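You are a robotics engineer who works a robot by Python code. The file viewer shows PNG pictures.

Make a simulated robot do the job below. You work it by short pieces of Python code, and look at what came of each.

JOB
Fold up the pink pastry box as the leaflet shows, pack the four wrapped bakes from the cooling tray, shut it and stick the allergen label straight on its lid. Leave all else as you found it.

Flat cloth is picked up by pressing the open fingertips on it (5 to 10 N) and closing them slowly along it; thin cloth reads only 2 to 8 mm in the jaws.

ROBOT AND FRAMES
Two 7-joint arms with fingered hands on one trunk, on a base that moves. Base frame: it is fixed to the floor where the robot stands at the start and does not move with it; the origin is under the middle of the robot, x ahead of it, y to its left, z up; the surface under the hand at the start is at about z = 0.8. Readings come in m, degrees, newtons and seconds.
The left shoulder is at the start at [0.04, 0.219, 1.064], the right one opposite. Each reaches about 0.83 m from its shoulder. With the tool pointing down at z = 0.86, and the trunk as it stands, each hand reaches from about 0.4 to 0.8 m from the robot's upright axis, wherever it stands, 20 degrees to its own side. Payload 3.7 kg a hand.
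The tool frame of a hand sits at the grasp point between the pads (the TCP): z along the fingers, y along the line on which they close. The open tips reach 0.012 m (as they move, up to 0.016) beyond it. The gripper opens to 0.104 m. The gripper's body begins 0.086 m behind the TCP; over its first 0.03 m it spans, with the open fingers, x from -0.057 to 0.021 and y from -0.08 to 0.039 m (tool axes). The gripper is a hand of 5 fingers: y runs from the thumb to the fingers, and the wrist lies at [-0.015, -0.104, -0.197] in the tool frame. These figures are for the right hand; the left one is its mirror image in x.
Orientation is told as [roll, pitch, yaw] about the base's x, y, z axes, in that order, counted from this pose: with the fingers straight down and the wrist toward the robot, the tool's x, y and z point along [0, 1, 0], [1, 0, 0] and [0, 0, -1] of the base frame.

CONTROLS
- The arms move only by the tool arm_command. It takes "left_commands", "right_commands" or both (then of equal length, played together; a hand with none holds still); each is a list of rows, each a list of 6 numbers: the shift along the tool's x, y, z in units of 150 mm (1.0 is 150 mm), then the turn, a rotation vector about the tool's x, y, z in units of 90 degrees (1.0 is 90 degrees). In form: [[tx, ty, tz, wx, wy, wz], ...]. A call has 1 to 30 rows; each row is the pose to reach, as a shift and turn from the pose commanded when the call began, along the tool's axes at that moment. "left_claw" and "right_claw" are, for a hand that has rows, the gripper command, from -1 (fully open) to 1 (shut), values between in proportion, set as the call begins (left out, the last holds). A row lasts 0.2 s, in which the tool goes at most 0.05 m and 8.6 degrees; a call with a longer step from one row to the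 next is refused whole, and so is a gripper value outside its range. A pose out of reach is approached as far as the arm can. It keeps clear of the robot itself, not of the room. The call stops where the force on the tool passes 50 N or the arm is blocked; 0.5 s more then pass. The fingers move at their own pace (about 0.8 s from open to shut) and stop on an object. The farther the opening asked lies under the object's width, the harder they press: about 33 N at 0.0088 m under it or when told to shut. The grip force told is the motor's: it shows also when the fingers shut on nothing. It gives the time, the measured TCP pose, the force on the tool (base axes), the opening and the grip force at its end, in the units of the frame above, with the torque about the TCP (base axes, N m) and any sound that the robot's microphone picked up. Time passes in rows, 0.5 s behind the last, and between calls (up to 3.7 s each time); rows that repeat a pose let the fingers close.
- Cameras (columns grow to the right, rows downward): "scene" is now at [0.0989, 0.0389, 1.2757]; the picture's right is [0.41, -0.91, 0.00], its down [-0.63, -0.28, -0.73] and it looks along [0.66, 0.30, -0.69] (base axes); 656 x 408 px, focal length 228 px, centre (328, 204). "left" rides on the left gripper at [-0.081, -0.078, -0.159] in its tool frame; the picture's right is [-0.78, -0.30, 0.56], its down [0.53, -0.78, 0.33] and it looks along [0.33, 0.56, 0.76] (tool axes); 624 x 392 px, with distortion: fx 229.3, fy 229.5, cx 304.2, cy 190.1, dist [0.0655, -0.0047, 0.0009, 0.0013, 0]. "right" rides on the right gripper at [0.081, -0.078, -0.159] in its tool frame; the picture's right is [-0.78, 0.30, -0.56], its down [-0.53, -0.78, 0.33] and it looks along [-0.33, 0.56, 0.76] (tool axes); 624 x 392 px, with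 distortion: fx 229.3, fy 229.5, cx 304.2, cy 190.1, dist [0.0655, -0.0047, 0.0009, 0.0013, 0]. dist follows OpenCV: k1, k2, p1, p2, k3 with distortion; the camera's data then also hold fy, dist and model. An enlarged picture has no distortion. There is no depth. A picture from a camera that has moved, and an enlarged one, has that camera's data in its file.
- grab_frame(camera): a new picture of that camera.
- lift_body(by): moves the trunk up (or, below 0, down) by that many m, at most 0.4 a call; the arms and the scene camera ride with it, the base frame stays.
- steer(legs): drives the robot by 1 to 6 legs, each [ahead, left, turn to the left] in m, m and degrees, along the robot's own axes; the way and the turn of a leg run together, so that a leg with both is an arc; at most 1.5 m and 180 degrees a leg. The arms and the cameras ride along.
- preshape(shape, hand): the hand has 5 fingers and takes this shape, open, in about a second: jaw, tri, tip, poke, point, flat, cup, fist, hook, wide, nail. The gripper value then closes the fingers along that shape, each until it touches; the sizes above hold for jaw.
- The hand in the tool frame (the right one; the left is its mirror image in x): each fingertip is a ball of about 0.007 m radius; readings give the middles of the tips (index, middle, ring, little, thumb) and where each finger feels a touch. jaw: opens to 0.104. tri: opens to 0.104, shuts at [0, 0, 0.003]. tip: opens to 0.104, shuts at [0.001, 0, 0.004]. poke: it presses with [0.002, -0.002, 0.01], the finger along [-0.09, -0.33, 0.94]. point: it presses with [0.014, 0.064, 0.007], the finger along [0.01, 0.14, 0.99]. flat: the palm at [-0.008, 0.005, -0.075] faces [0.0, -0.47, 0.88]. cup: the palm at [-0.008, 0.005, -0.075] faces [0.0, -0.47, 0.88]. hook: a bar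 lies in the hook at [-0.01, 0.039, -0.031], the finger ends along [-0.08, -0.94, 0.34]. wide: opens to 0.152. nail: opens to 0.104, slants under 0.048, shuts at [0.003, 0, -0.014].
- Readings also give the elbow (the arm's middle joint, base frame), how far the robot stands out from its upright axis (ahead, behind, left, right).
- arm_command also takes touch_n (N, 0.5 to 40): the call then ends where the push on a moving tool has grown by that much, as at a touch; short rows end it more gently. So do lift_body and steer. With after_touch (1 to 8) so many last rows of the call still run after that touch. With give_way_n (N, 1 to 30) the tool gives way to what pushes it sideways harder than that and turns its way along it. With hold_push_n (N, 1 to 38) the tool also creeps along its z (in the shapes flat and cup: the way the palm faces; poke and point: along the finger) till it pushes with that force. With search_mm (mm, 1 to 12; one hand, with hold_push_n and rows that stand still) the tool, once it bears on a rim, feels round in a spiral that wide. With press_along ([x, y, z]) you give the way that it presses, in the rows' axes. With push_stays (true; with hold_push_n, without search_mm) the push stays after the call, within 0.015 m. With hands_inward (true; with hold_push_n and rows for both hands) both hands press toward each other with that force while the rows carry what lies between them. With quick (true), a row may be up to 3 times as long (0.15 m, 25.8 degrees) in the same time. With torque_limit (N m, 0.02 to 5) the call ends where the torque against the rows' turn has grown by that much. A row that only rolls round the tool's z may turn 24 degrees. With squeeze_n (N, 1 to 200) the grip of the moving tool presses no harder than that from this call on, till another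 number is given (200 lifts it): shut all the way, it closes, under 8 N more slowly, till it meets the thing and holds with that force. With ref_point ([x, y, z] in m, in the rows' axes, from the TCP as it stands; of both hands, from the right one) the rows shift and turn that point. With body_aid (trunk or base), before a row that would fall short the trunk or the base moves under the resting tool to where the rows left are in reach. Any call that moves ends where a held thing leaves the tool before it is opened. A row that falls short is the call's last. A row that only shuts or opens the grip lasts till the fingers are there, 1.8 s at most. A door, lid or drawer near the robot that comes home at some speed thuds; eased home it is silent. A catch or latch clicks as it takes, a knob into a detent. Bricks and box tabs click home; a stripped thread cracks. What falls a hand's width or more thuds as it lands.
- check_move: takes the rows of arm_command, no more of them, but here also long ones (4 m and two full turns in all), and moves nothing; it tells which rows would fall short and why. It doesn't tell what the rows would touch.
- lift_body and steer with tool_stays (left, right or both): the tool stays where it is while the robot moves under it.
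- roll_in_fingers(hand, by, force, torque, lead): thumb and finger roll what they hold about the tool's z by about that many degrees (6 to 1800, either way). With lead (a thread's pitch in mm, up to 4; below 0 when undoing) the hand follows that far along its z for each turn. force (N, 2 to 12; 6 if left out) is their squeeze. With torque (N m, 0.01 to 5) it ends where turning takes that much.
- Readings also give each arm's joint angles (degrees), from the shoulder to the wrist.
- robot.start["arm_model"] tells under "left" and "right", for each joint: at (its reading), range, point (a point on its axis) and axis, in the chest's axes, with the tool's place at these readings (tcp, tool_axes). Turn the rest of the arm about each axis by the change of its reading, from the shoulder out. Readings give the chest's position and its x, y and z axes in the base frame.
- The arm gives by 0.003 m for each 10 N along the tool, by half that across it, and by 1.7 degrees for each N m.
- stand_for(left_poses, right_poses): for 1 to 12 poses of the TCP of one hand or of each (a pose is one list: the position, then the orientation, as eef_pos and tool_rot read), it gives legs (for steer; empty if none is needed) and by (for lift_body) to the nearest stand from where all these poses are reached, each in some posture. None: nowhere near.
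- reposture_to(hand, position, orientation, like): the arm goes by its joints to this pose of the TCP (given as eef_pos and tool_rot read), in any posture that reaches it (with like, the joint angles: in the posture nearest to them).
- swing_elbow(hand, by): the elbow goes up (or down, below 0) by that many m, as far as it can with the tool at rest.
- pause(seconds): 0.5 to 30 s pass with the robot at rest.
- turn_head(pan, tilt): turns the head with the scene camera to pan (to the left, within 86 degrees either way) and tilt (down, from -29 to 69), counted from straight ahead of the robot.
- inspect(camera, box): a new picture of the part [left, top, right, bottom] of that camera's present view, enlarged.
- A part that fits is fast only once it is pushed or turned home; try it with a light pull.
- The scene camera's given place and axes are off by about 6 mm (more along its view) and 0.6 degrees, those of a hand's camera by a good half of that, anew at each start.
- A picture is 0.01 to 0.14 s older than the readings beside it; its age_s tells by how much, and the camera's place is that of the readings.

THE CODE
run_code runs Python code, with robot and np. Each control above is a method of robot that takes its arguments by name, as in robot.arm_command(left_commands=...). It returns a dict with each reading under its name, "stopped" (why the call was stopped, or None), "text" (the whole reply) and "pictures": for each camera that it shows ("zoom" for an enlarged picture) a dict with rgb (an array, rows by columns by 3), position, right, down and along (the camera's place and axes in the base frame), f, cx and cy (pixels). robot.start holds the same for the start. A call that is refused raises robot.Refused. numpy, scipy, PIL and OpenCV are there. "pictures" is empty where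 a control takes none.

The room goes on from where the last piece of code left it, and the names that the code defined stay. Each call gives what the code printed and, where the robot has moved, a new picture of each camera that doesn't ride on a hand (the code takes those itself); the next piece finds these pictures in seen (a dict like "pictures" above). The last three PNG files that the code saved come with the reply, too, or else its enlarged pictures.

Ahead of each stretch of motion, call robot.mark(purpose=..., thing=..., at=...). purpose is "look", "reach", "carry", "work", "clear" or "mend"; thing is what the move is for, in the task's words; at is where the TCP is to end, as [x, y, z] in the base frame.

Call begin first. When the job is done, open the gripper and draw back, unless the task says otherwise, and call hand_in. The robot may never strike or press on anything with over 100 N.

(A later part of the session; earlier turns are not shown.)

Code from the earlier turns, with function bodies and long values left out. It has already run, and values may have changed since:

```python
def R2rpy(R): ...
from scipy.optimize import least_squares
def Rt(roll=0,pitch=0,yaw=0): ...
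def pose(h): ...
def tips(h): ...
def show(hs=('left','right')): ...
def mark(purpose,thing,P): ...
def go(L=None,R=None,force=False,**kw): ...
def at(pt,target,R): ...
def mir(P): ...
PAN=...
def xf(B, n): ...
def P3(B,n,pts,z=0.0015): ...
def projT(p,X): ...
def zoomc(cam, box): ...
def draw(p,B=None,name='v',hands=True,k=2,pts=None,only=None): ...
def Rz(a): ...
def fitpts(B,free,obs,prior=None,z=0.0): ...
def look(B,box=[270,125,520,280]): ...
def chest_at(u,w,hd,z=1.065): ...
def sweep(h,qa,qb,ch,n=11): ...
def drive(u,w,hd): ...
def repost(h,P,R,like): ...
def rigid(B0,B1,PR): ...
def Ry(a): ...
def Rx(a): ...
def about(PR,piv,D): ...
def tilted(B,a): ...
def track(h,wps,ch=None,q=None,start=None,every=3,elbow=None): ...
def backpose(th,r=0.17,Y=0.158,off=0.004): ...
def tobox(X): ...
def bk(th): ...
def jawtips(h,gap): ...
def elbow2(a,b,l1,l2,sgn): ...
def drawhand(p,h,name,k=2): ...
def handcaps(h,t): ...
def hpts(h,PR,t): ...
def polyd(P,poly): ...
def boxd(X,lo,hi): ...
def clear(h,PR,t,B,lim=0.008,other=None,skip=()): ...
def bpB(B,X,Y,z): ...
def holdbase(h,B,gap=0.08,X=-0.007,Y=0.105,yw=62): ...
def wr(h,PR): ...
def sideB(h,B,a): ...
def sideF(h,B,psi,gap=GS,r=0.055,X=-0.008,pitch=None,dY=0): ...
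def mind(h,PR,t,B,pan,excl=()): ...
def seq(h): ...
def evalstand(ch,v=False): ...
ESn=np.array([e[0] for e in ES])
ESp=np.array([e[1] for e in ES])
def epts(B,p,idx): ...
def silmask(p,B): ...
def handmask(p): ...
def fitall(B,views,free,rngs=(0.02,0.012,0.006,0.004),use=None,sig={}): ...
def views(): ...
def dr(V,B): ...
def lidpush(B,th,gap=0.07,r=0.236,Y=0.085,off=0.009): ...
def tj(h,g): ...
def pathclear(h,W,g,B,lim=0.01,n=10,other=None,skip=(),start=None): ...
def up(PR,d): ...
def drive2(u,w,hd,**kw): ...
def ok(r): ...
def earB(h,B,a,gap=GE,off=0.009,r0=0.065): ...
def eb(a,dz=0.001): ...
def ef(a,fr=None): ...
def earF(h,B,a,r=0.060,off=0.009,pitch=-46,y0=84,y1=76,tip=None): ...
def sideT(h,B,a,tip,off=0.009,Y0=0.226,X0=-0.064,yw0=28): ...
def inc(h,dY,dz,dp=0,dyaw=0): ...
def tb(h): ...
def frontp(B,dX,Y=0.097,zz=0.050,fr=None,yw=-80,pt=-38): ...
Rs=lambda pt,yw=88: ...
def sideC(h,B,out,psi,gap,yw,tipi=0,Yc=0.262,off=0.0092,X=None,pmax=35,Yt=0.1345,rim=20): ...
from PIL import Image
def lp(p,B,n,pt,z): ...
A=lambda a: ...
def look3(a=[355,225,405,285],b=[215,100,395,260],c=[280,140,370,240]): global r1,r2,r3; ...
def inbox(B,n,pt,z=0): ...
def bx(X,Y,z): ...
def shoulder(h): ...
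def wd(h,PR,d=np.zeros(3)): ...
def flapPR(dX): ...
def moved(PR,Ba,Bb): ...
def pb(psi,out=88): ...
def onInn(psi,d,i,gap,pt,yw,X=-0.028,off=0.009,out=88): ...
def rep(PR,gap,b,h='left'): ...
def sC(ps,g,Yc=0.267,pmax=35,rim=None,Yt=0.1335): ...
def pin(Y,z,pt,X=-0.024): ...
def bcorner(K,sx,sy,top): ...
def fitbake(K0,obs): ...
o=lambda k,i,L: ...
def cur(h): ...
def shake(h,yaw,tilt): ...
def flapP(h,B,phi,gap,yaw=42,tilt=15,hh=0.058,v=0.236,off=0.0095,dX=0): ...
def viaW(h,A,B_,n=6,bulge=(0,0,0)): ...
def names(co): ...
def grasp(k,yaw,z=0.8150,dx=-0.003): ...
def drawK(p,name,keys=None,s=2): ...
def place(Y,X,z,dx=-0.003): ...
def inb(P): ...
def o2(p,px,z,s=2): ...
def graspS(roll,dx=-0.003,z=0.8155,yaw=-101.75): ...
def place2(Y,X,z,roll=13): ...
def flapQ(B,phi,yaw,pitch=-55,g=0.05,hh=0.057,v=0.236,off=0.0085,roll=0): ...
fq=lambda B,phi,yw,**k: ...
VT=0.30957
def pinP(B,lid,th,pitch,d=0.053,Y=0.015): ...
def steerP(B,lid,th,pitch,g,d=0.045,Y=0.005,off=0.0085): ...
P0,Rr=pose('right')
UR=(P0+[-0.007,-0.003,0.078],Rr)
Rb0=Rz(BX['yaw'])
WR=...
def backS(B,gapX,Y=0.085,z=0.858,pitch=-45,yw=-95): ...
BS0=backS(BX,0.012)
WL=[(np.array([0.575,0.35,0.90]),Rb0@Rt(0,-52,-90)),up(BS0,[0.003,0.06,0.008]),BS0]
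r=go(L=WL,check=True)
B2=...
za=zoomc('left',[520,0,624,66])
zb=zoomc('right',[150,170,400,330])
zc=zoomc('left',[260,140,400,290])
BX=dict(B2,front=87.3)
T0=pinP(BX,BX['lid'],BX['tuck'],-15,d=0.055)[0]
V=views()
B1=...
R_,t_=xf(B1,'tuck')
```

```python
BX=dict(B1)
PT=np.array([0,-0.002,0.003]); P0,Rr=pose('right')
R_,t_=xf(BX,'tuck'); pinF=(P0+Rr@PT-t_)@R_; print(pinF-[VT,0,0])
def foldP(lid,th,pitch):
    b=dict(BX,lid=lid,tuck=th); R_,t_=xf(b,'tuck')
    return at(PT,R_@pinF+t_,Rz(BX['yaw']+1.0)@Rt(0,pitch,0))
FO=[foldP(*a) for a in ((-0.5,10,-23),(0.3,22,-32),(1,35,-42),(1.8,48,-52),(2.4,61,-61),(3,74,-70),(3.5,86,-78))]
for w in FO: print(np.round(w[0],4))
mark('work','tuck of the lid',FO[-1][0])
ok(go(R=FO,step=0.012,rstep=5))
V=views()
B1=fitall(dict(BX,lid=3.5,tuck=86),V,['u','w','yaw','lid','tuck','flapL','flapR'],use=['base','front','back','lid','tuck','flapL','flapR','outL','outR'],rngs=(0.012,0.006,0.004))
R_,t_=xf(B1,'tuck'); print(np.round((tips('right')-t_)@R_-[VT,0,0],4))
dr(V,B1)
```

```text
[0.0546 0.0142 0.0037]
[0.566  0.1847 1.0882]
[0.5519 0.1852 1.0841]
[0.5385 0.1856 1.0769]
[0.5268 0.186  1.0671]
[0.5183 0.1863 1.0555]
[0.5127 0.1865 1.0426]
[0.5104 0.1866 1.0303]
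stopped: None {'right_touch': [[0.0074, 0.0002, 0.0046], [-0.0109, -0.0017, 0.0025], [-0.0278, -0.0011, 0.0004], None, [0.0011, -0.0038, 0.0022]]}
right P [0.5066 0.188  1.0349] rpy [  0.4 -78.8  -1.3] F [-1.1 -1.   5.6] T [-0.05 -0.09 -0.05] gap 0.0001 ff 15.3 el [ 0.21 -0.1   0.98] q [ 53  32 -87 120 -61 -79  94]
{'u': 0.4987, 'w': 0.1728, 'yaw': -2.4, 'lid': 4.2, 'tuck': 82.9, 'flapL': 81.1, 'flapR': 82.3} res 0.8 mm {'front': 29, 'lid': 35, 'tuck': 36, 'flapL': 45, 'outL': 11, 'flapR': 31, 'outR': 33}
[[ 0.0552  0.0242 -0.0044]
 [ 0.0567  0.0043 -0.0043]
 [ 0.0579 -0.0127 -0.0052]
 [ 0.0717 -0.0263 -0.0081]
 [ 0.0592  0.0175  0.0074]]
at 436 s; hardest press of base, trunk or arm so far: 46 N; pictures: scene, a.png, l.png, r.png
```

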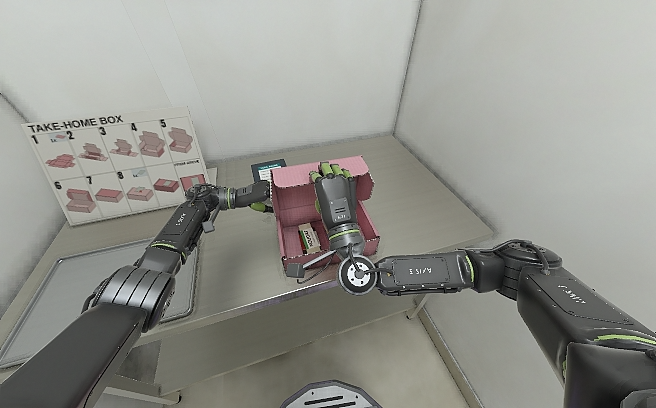

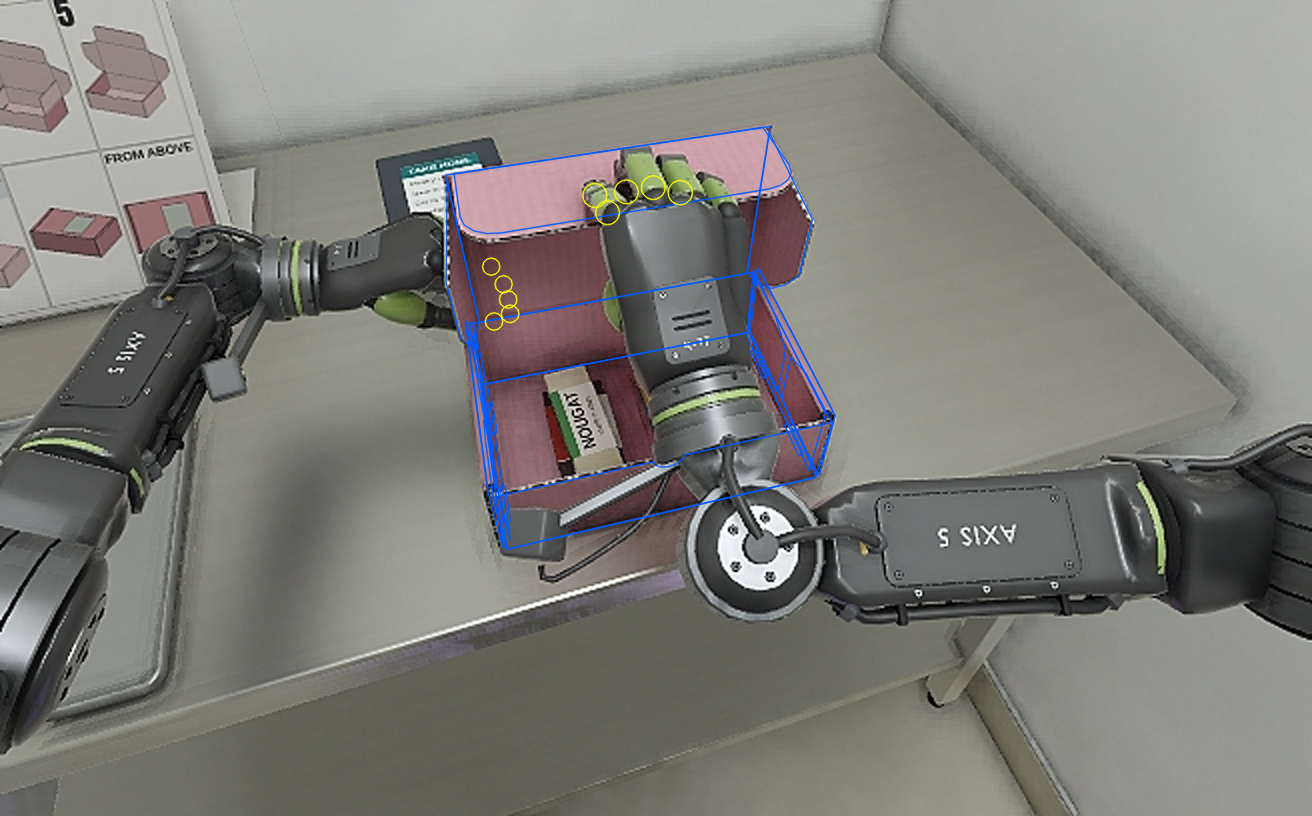

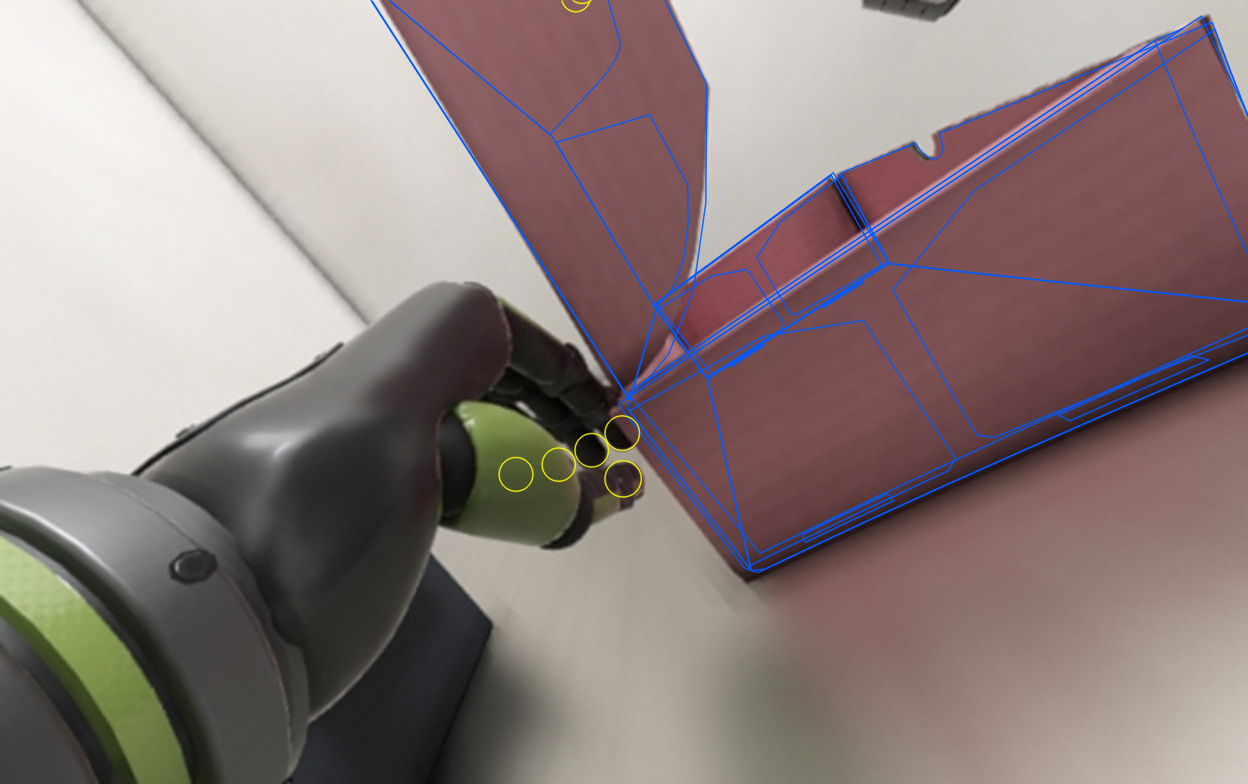

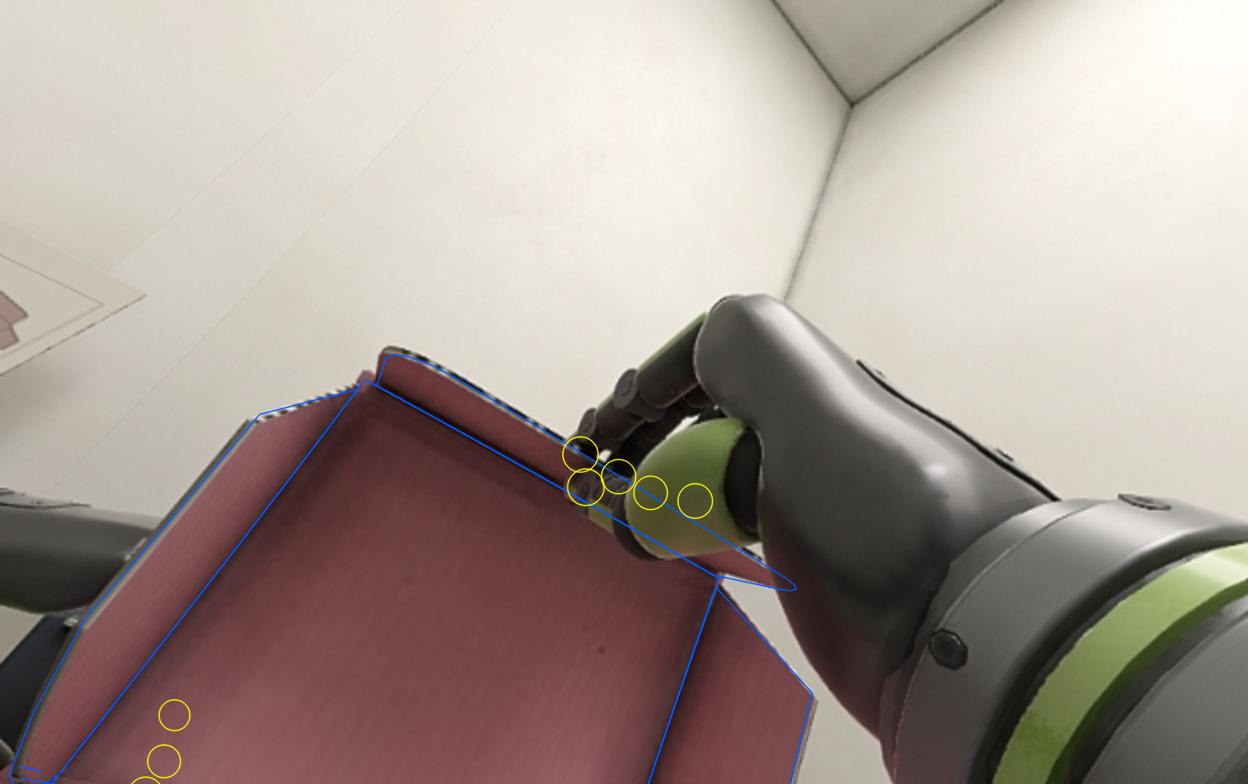

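```python
zc=zoomc('left',[260,140,400,290]); draw(zc,B1,'a')
za=zoomc('left',[520,0,624,66]); draw(za,B1,'l')
zs=zoomc('scene',[235,150,395,290]); draw(zs,B1,'r')
Rb,tb_=xf(B1,'base'); print(inb(tips('left')))
```

```text
[[0.0982 0.0878 0.0606]
 [0.1146 0.0872 0.0614]
 [0.1309 0.0885 0.0646]
 [0.146  0.0962 0.0736]
 [0.105  0.1021 0.0482]]
at 436 s; hardest press of base, trunk or arm so far: 46 N; pictures: a.png, l.png, r.png
```

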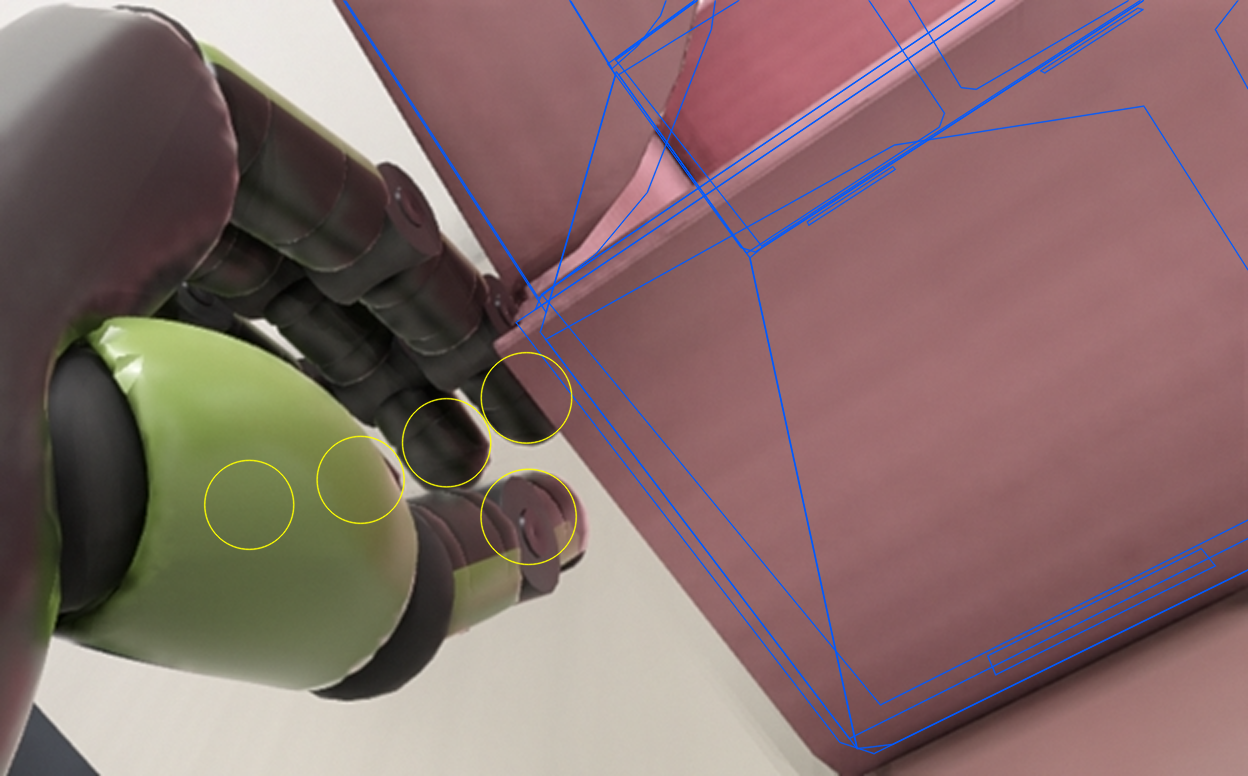

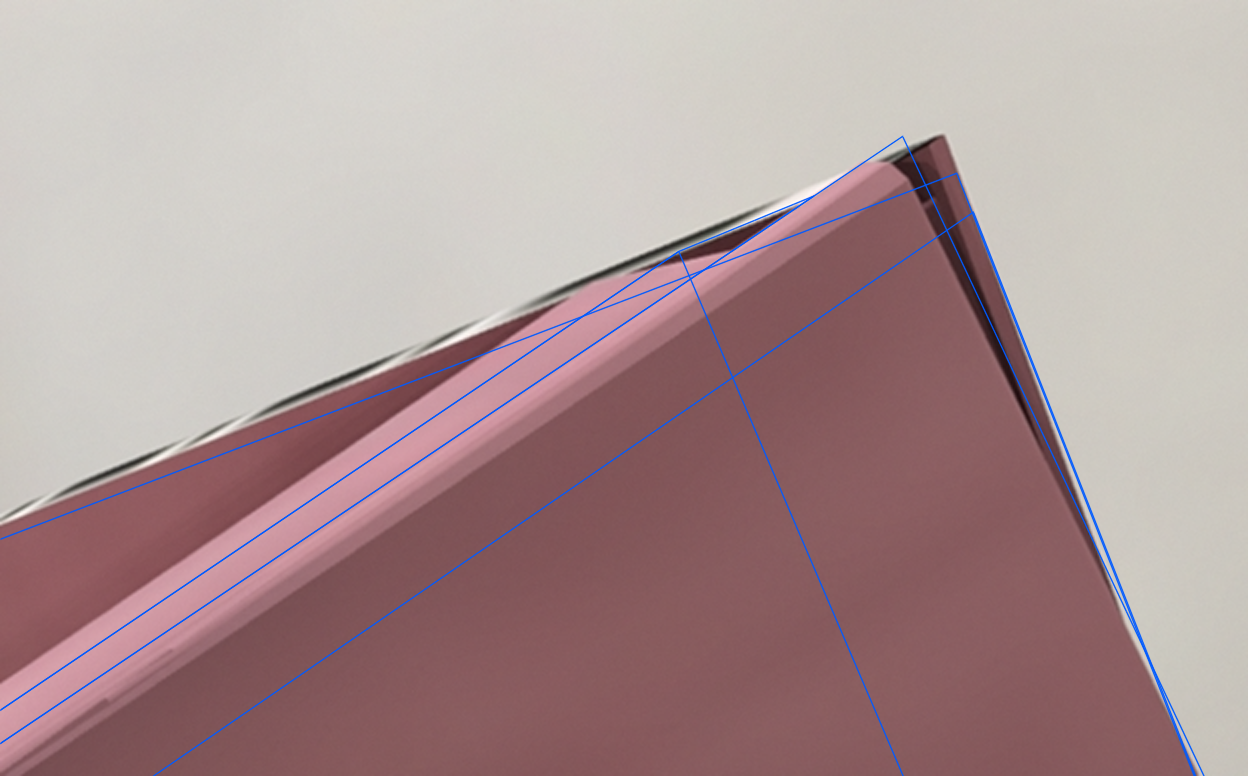

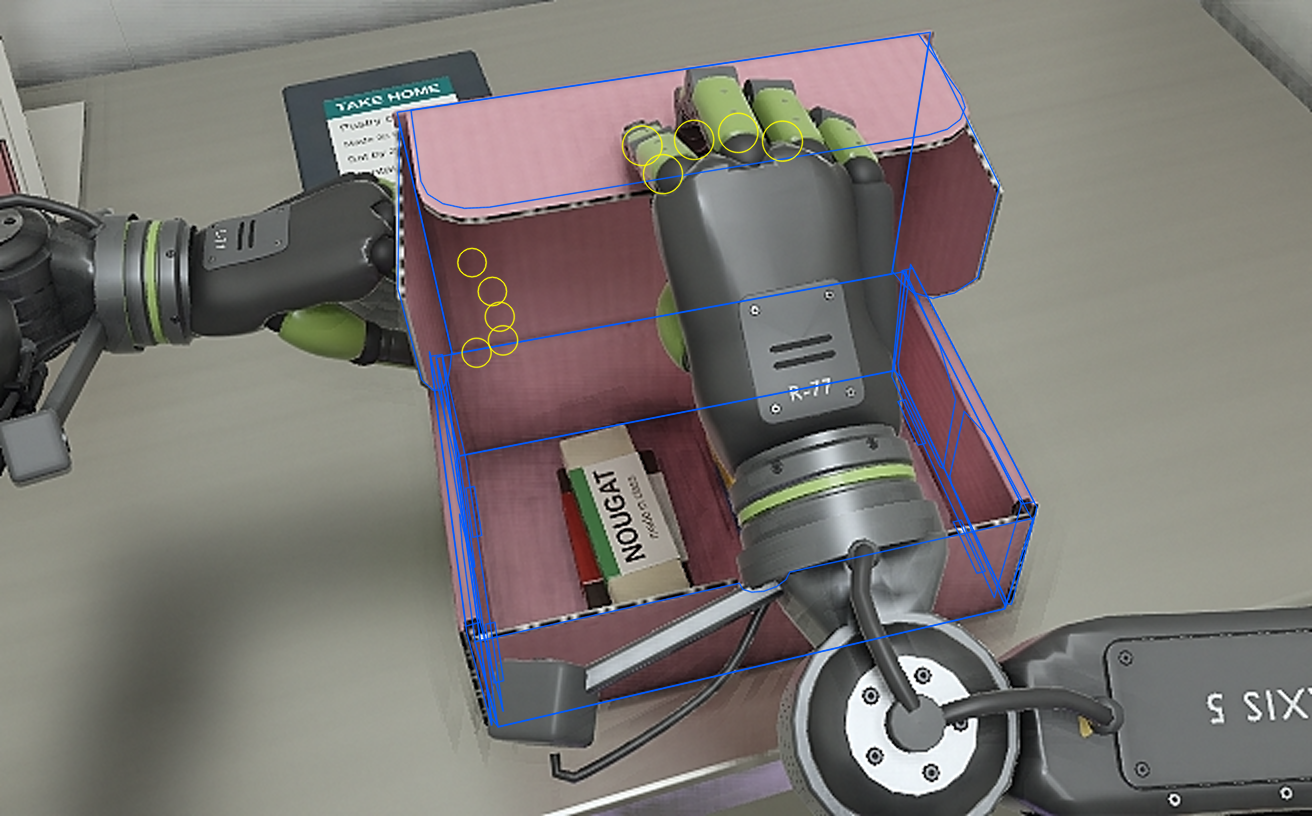

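```python
if not globals().get('TUCKFIX'):
    PAN['tuck']=np.array(PAN['tuck'],float); PAN['tuck'][PAN['tuck'][:,0]>0.35,0]+=0.003
    m_=(ESn=='tuck')&(ESp[:,0]>0.35); ESp[m_,0]+=0.003; TUCKFIX=True
BX=dict(B1,u=B1['u']+0.001,w=B1['w']+0.0012)
GT=0.05
def stP(B,lid,th,pitch,d,off=0.005): return steerP(B,lid,th,pitch,GT,d=d,Y=0.004,off=off)[0]
ST=[stP(BX,*a) for a in ((6,80,-78,0.056),(12,88,-76,0.0535),(20,91,-73,0.052),(28,93,-70,0.0505))]
for w in ST: print(np.round(w[0],4))
mark('work','lid of the box',ST[-1][0])
ok(go(R=ST,rg=GT,step=0.013,rstep=4))
V=views()
B1=fitall(dict(BX,lid=28,tuck=92,flapL=85,flapR=85),V,['u','w','yaw','back','lid','tuck','flapL','flapR'],use=['base','front','back','lid','tuck','flapL','flapR','outL','outR'],rngs=(0.012,0.006,0.004))
R_,t_=xf(B1,'tuck'); print(np.round((tips('right')-t_)@R_-[VT,0,0],4)); show(['left'])
dr(V,B1)
```

```text
[0.4966 0.1892 1.0088]
[0.4818 0.1898 0.9933]
[0.4629 0.1906 0.9784]
[0.4464 0.1913 0.9626]
stopped: None {'right_touch': [[0.0063, 0.0266, 0.0092], [-0.0101, 0.0319, 0.0114], None, None, None]}
right P [0.4479 0.1902 0.9614] rpy [ -1.  -69.7  -1.6] F [-0.7  0.2  3.3] T [-0.01 -0.05  0.  ] gap 0.0498 ff 0.0 el [ 0.18 -0.11  0.95] q [ 44  33 -93 125 -64 -86  91]
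{'u': 0.5002, 'w': 0.1744, 'yaw': -2.6, 'back': 89.6, 'lid': 21.9, 'tuck': 81.1, 'flapL': 82.7, 'flapR': 80.6} res 0.7 mm {'base': 5, 'front': 48, 'lid': 40, 'tuck': 42, 'flapL': 44, 'outL': 45, 'flapR': 29, 'outR': 36}
[[ 0.0689  0.019   0.0185]
 [ 0.066   0.0025  0.0158]
 [ 0.0694 -0.014   0.0133]
 [ 0.0796 -0.0292  0.0048]
 [ 0.1036  0.0131  0.0705]]
left P [0.6042 0.2668 0.8584] rpy [  0.  -45.  -95.4] F [-0.5 -0.4 -0.2] T [ 0.02 -0.02  0.  ] gap 0.0034 ff 0.0 el [0.35 0.53 0.98] q [ 54  13 -27  33 -68  82  84]
at 438 s; hardest press of base, trunk or arm so far: 46 N; pictures: scene, a.png, l.png, r.png
```

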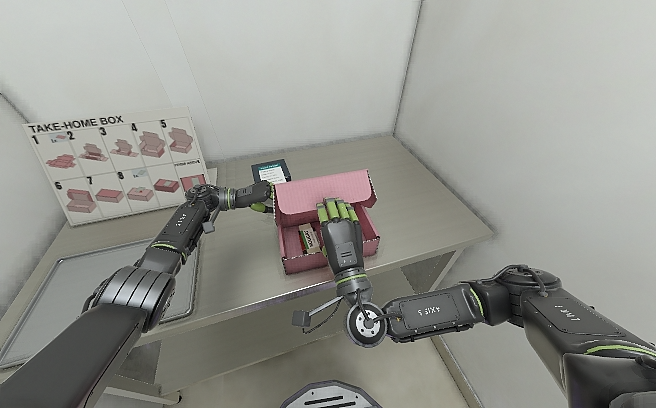

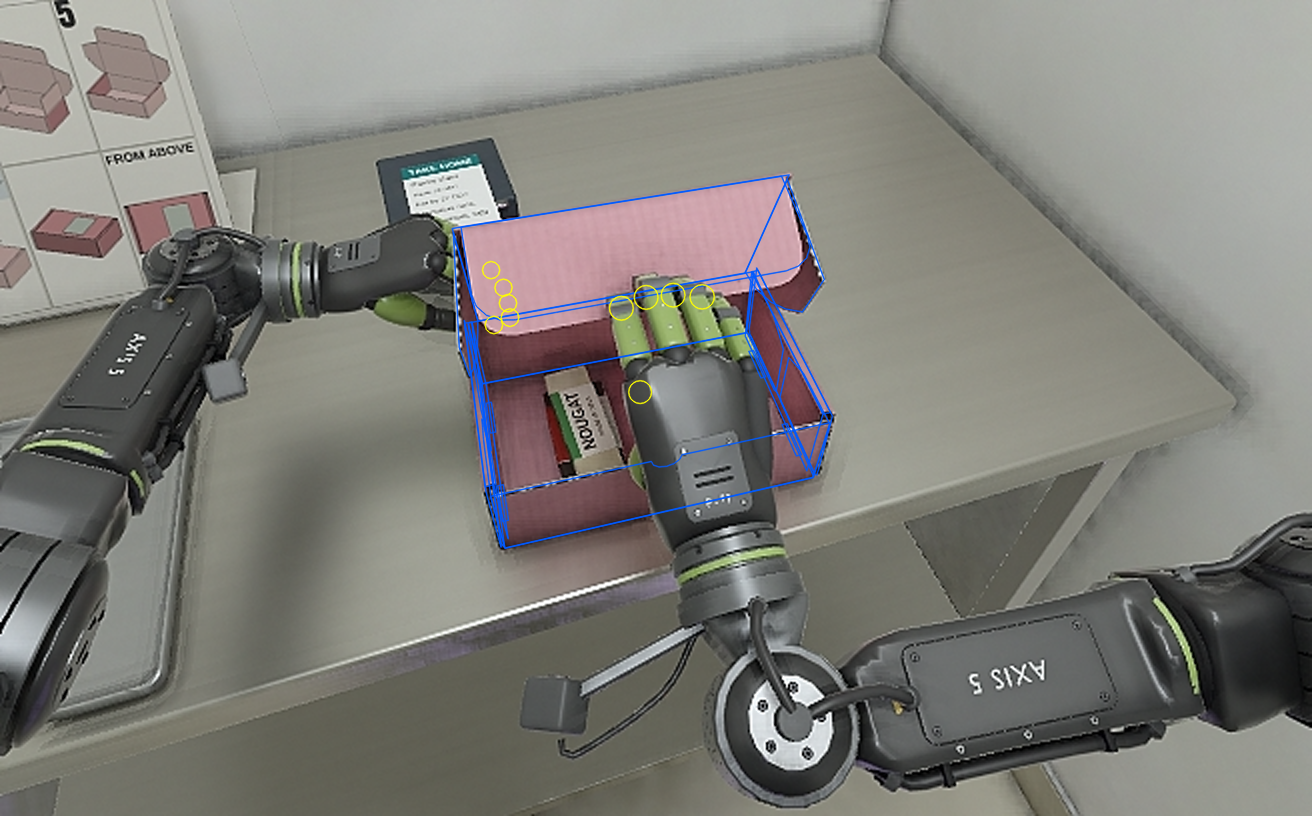

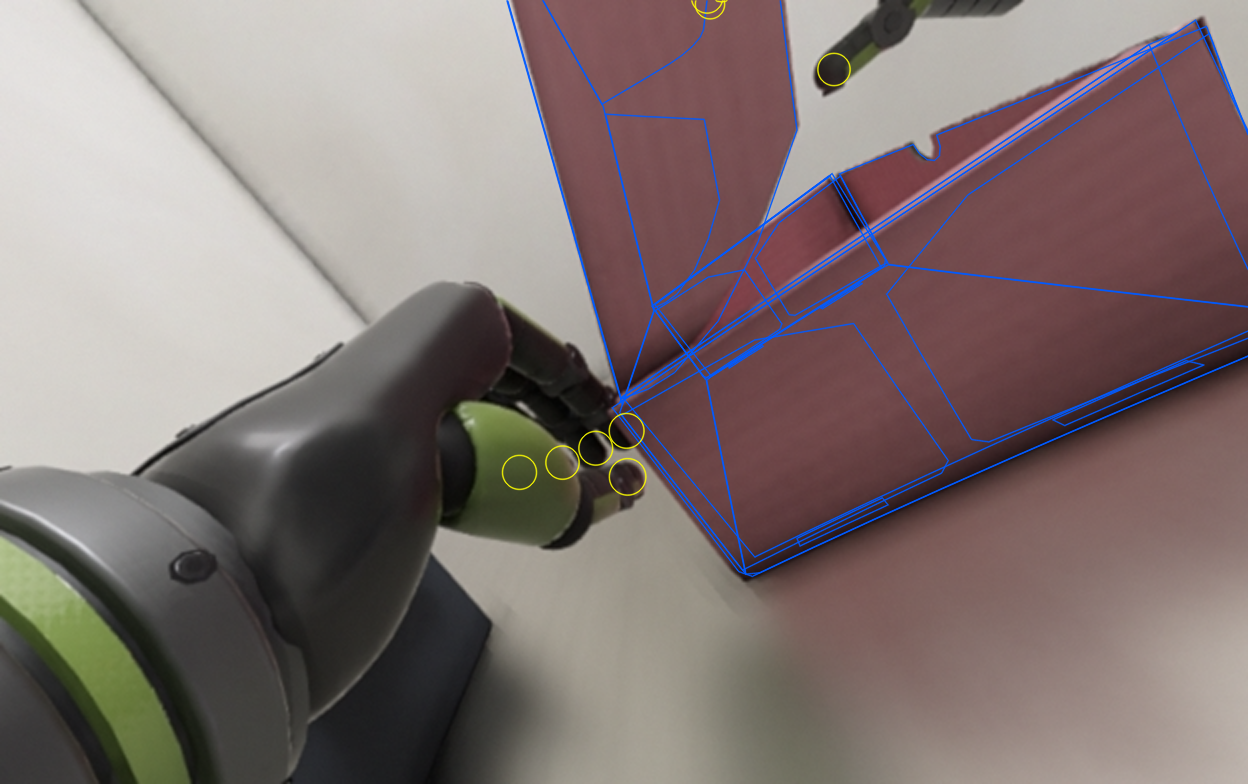

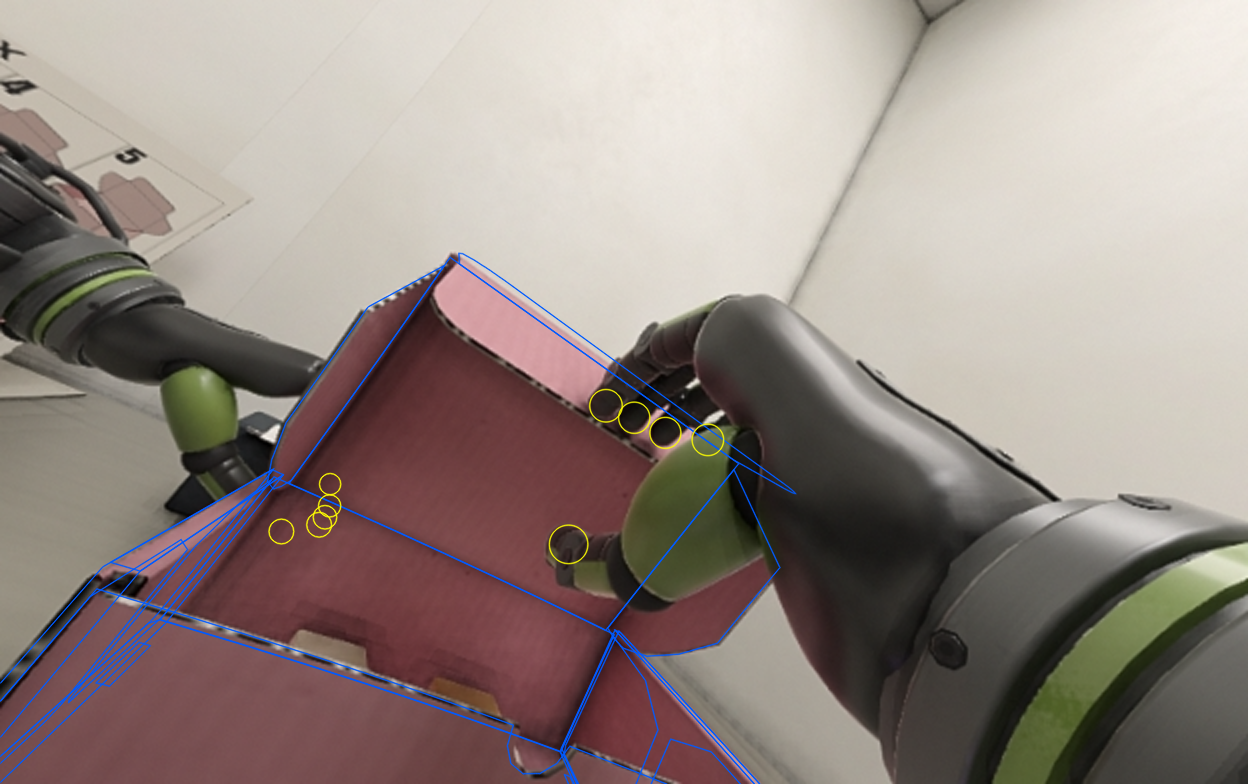

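```python
def fit_tuck(B,obs,free=('tuck',)):
    # obs: (picture, pixel in 2x picture) on the tip edge of the tuck
    def res(x):
        b=dict(B,**dict(zip(free,x))); out=[]
        for p,px in obs:
            A=projT(p,P3(b,'tuck',[(VT+0.0749,0.06),(VT+0.0749,-0.02)],0)); t=A[1]-A[0]; t/=np.linalg.norm(t)
            q=(np.array(px)+0.5)/2-0.5-A[0]; out.append(q[0]*t[1]-q[1]*t[0])
        return out
    s=least_squares(res,[B[k] for k in free]); print(dict(zip(free,np.round(s.x,2))),np.round(s.fun,1)); return dict(B,**dict(zip(free,s.x)))
B2=fit_tuck(dict(B1,tuck=100),[(V[2],(480,347)),(V[2],(590,409)),(V[2],(652,458))])
B3=fit_tuck(dict(B1,tuck=100),[(V[0],(520,334)),(V[0],(605,320))])
R_,t_=xf(B2,'tuck'); print(np.round((tips('right')-t_)@R_-[VT,0,0],4))
zb=zoomc('right',[200,110,380,250]); draw(zb,B2,'r'); draw(V[0],B2,'a')
```

```text
{'tuck': np.float64(101.64)} [-1.8  2.7 -0.7]
{'tuck': np.float64(102.47)} [ 0.4 -0.4]
[[ 0.071   0.019  -0.0068]
 [ 0.0674  0.0025 -0.0084]
 [ 0.0697 -0.014  -0.0119]
 [ 0.0762 -0.0292 -0.0234]
 [ 0.1218  0.0131  0.0297]]
at 438 s; hardest press of base, trunk or arm so far: 46 N; pictures: r.png, a.png
```

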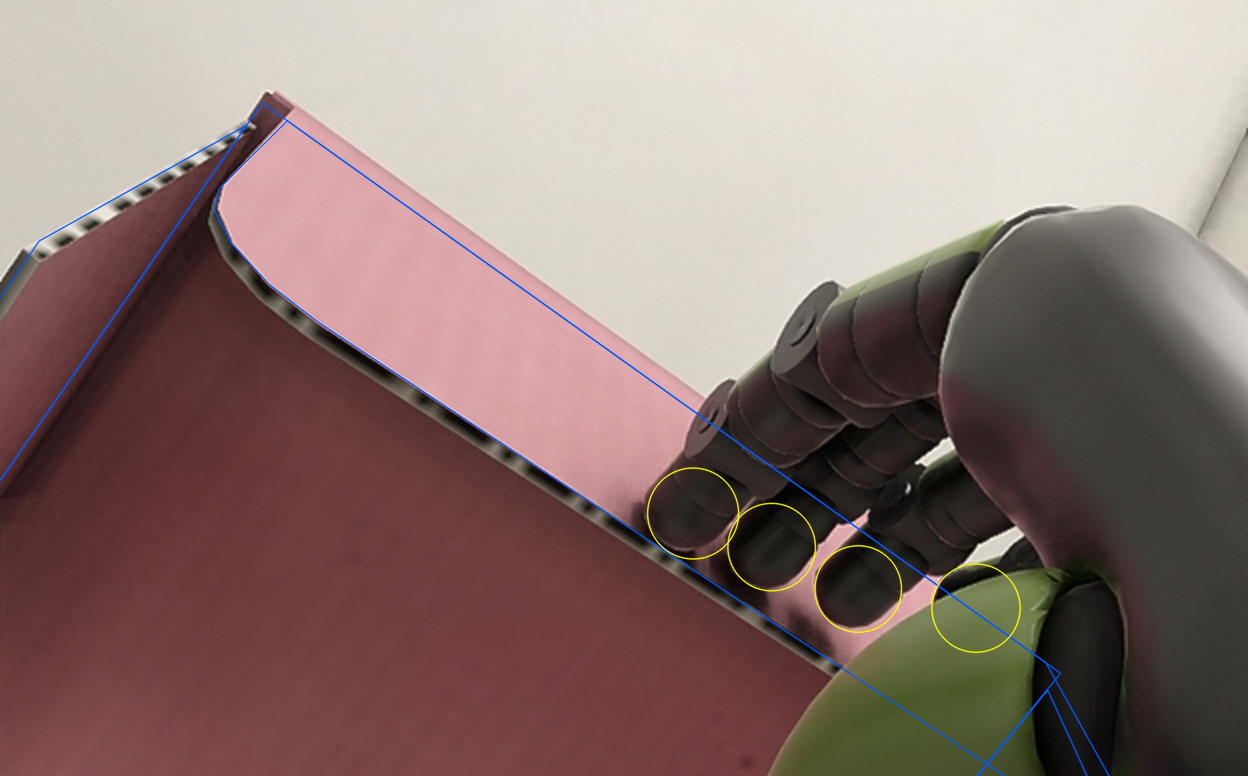

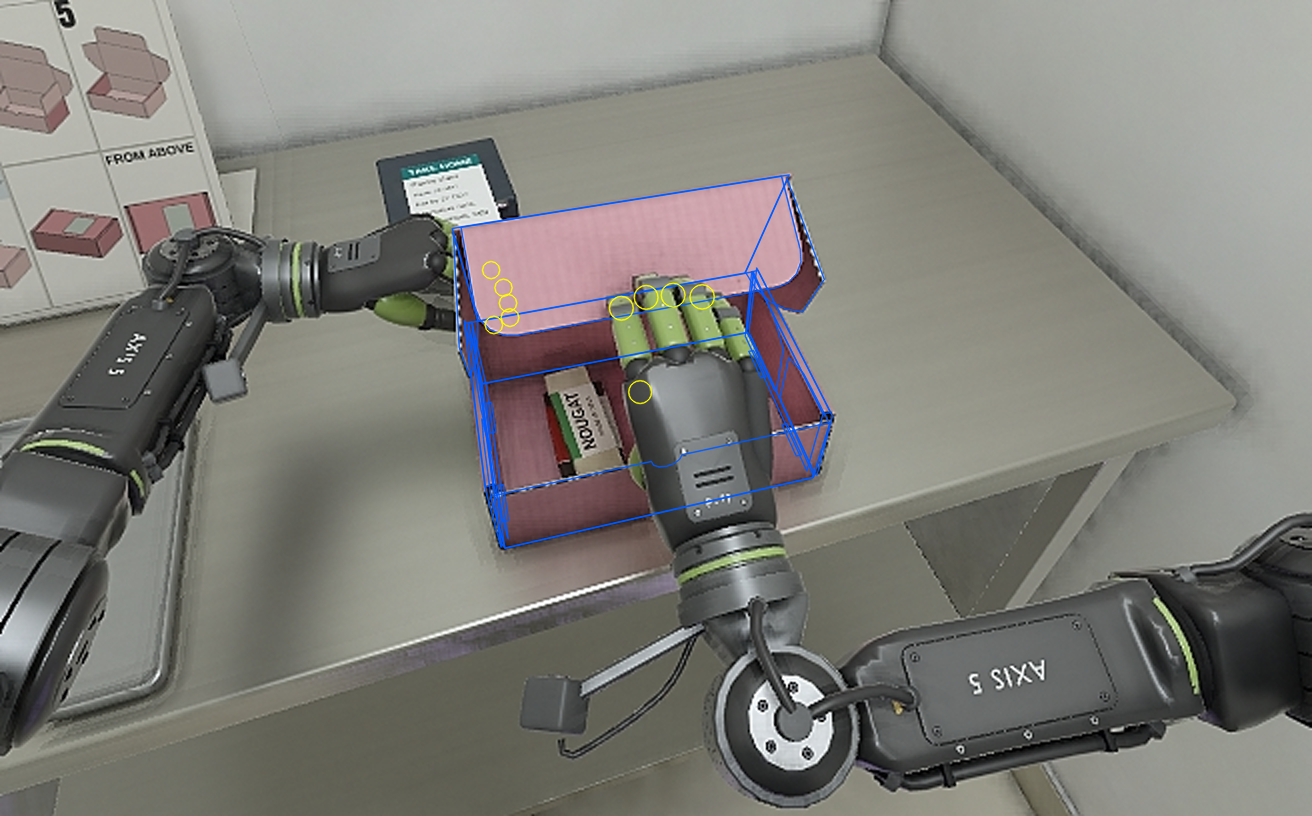

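```python
def steer_rel(B,targets,tipi=1):
    # keep the fingertip rolling on the tuck: targets are (lid, tuck, hand pitch)
    P0,Rr=pose('right'); Pc,Rc=cur('right'); tp=Rr.T@(tips('right')[tipi]-P0)
    R_,t_=xf(B,'tuck'); f0=(tips('right')[tipi]-t_)@R_
    p0=R2rpy(Rz(-B['yaw'])@Rr)[1]; W=[]
    for lid,th,pt in targets:
        drel=np.radians((lid+th-B['lid']-B['tuck'])+(pt-p0))
        R1,t1=xf(dict(B,lid=lid,tuck=th),'tuck')
        P,R=at(tp,R1@(f0-[0.0065*drel,0,0])+t1,Rz(B['yaw'])@Rt(0,pt,0))
        W.append((P+(Pc-P0),R))
    return W
BX=dict(B2)
ST=steer_rel(BX,[(27,102,-67),(32,102,-64),(37,102,-61),(42,102,-58)])
for w in ST: print(np.round(w[0],4))
ok(go(R=ST,step=0.009,rstep=3))
V=views()
B1=fitall(dict(BX,lid=42,tuck=101,flapL=86,flapR=86),V,['u','w','yaw','back','lid','flapL','flapR'],use=['base','front','back','lid','flapL','flapR','outL','outR'],rngs=(0.012,0.006,0.004))
show(['left'])
dr(V,B1)
```

```text
[0.4385 0.1908 0.9506]
[0.4292 0.1912 0.9408]
[0.4209 0.1916 0.9305]
[0.4137 0.1919 0.9197]
right P [0.4138 0.1924 0.919 ] rpy [  0.2 -57.8  -2.9] F [-0.4  0.2 -0.4] T [-0.04  0.02 -0.01] gap 0.0499 ff 0.0 el [ 0.16 -0.1   0.93] q [ 40  34 -94 131 -56 -90  86]
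{'u': 0.4977, 'w': 0.1761, 'yaw': -1.2, 'back': 75.9, 'lid': 33.0, 'flapL': 83.8, 'flapR': 85.0} res 0.6 mm {'base': 9, 'front': 62, 'lid': 18, 'flapL': 16, 'outL': 48, 'flapR': 5, 'outR': 39, 'back': 4}
left P [0.6043 0.2667 0.8584] rpy [  0.  -45.  -95.3] F [ 0.4 -0.2 -1.3] T [-0.01 -0.02  0.01] gap 0.0034 ff 0.0 el [0.35 0.53 0.97] q [ 54  13 -27  34 -68  82  85]
at 440 s; hardest press of base, trunk or arm so far: 46 N; pictures: scene, a.png, l.png, r.png
```

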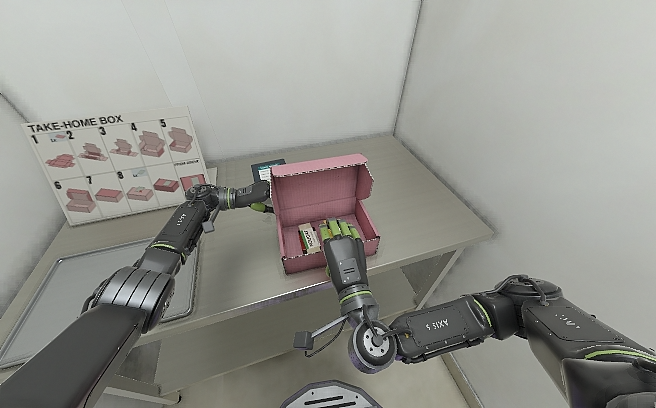

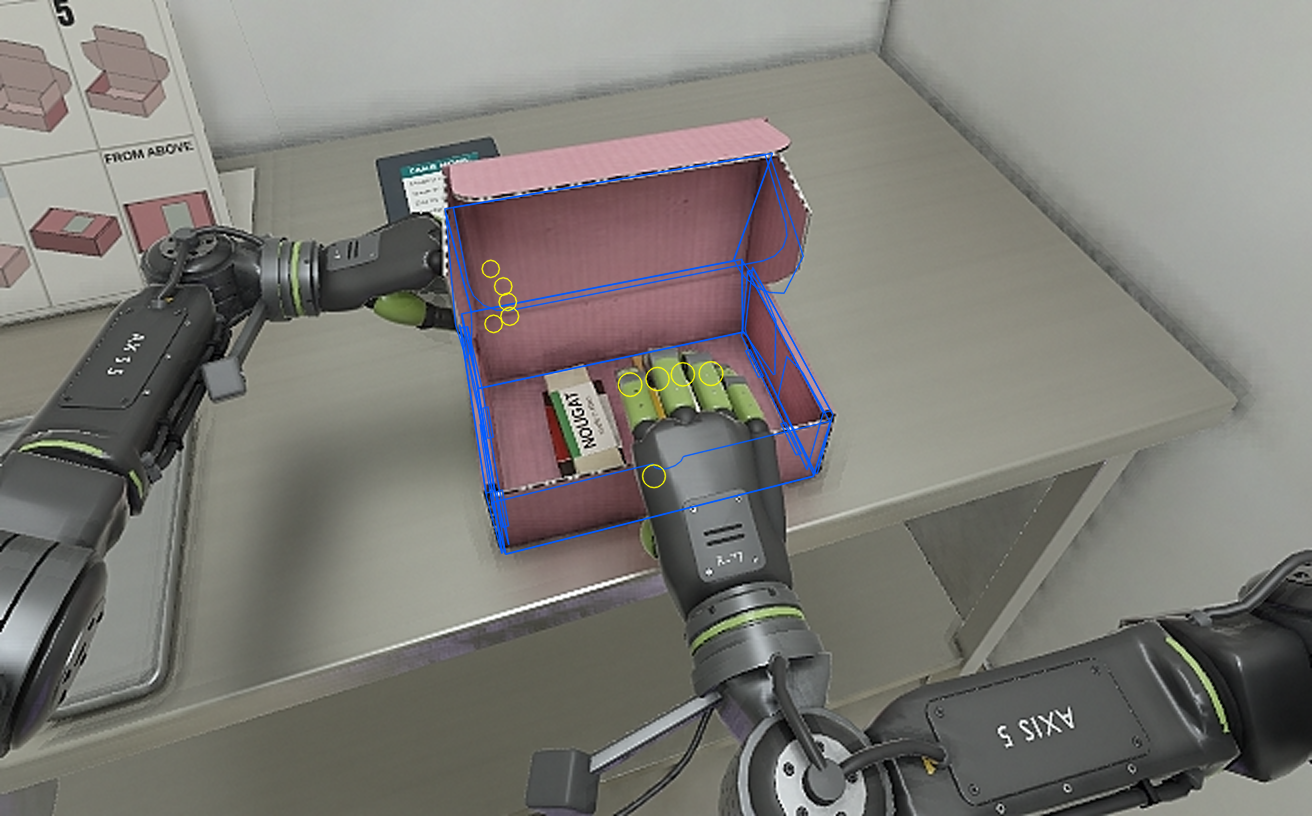

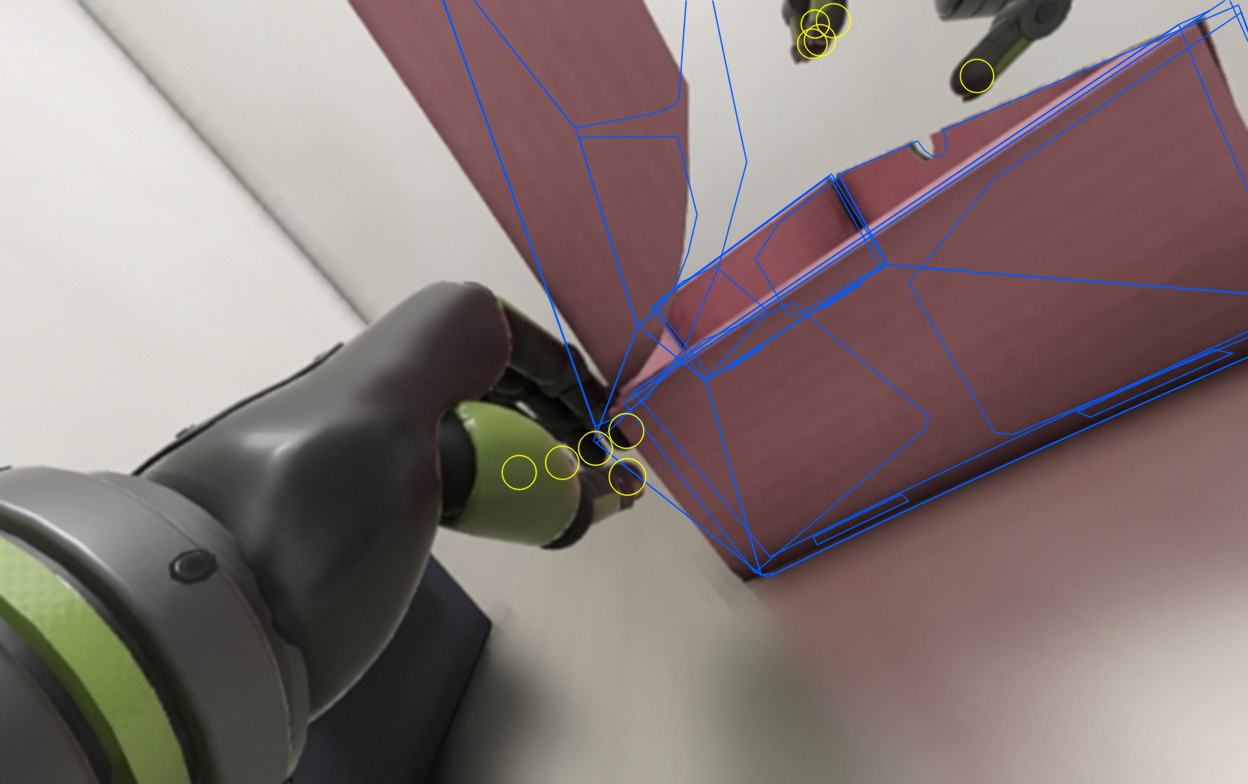

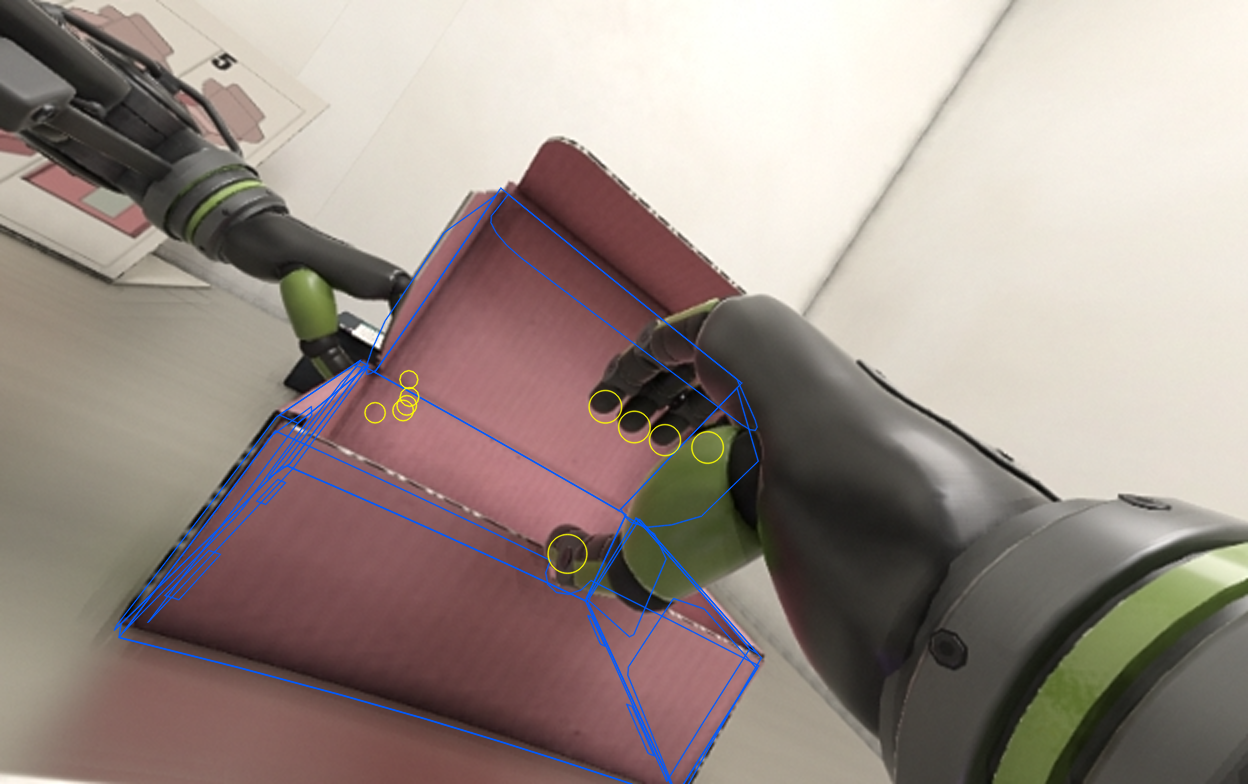

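```python
B1=fitall(dict(BX,lid=2,tuck=74,flapL=83,flapR=82),V,['u','w','yaw','back','lid','tuck','flapL','flapR'],use=['base','front','back','lid','tuck','flapL','flapR','outL','outR'],rngs=(0.012,0.006,0.004))
dr(V,B1)
zl=zoomc('left',[285,120,385,215]); Image.fromarray(zl['rgb']).resize((1248,784),Image.LANCZOS).save('l.png')
zr=zoomc('right',[280,215,390,290]); Image.fromarray(zr['rgb']).resize((1248,784),Image.LANCZOS).save('r.png')
```

```text
{'u': 0.4989, 'w': 0.1753, 'yaw': -2.0, 'back': 89.8, 'lid': 1.7, 'tuck': 67.8, 'flapL': 82.5, 'flapR': 79.8} res 0.7 mm {'base': 8, 'front': 62, 'lid': 43, 'tuck': 57, 'flapL': 45, 'outL': 52, 'flapR': 19, 'outR': 44}
at 440 s; hardest press of base, trunk or arm so far: 46 N; pictures: a.png, l.png, r.png
```

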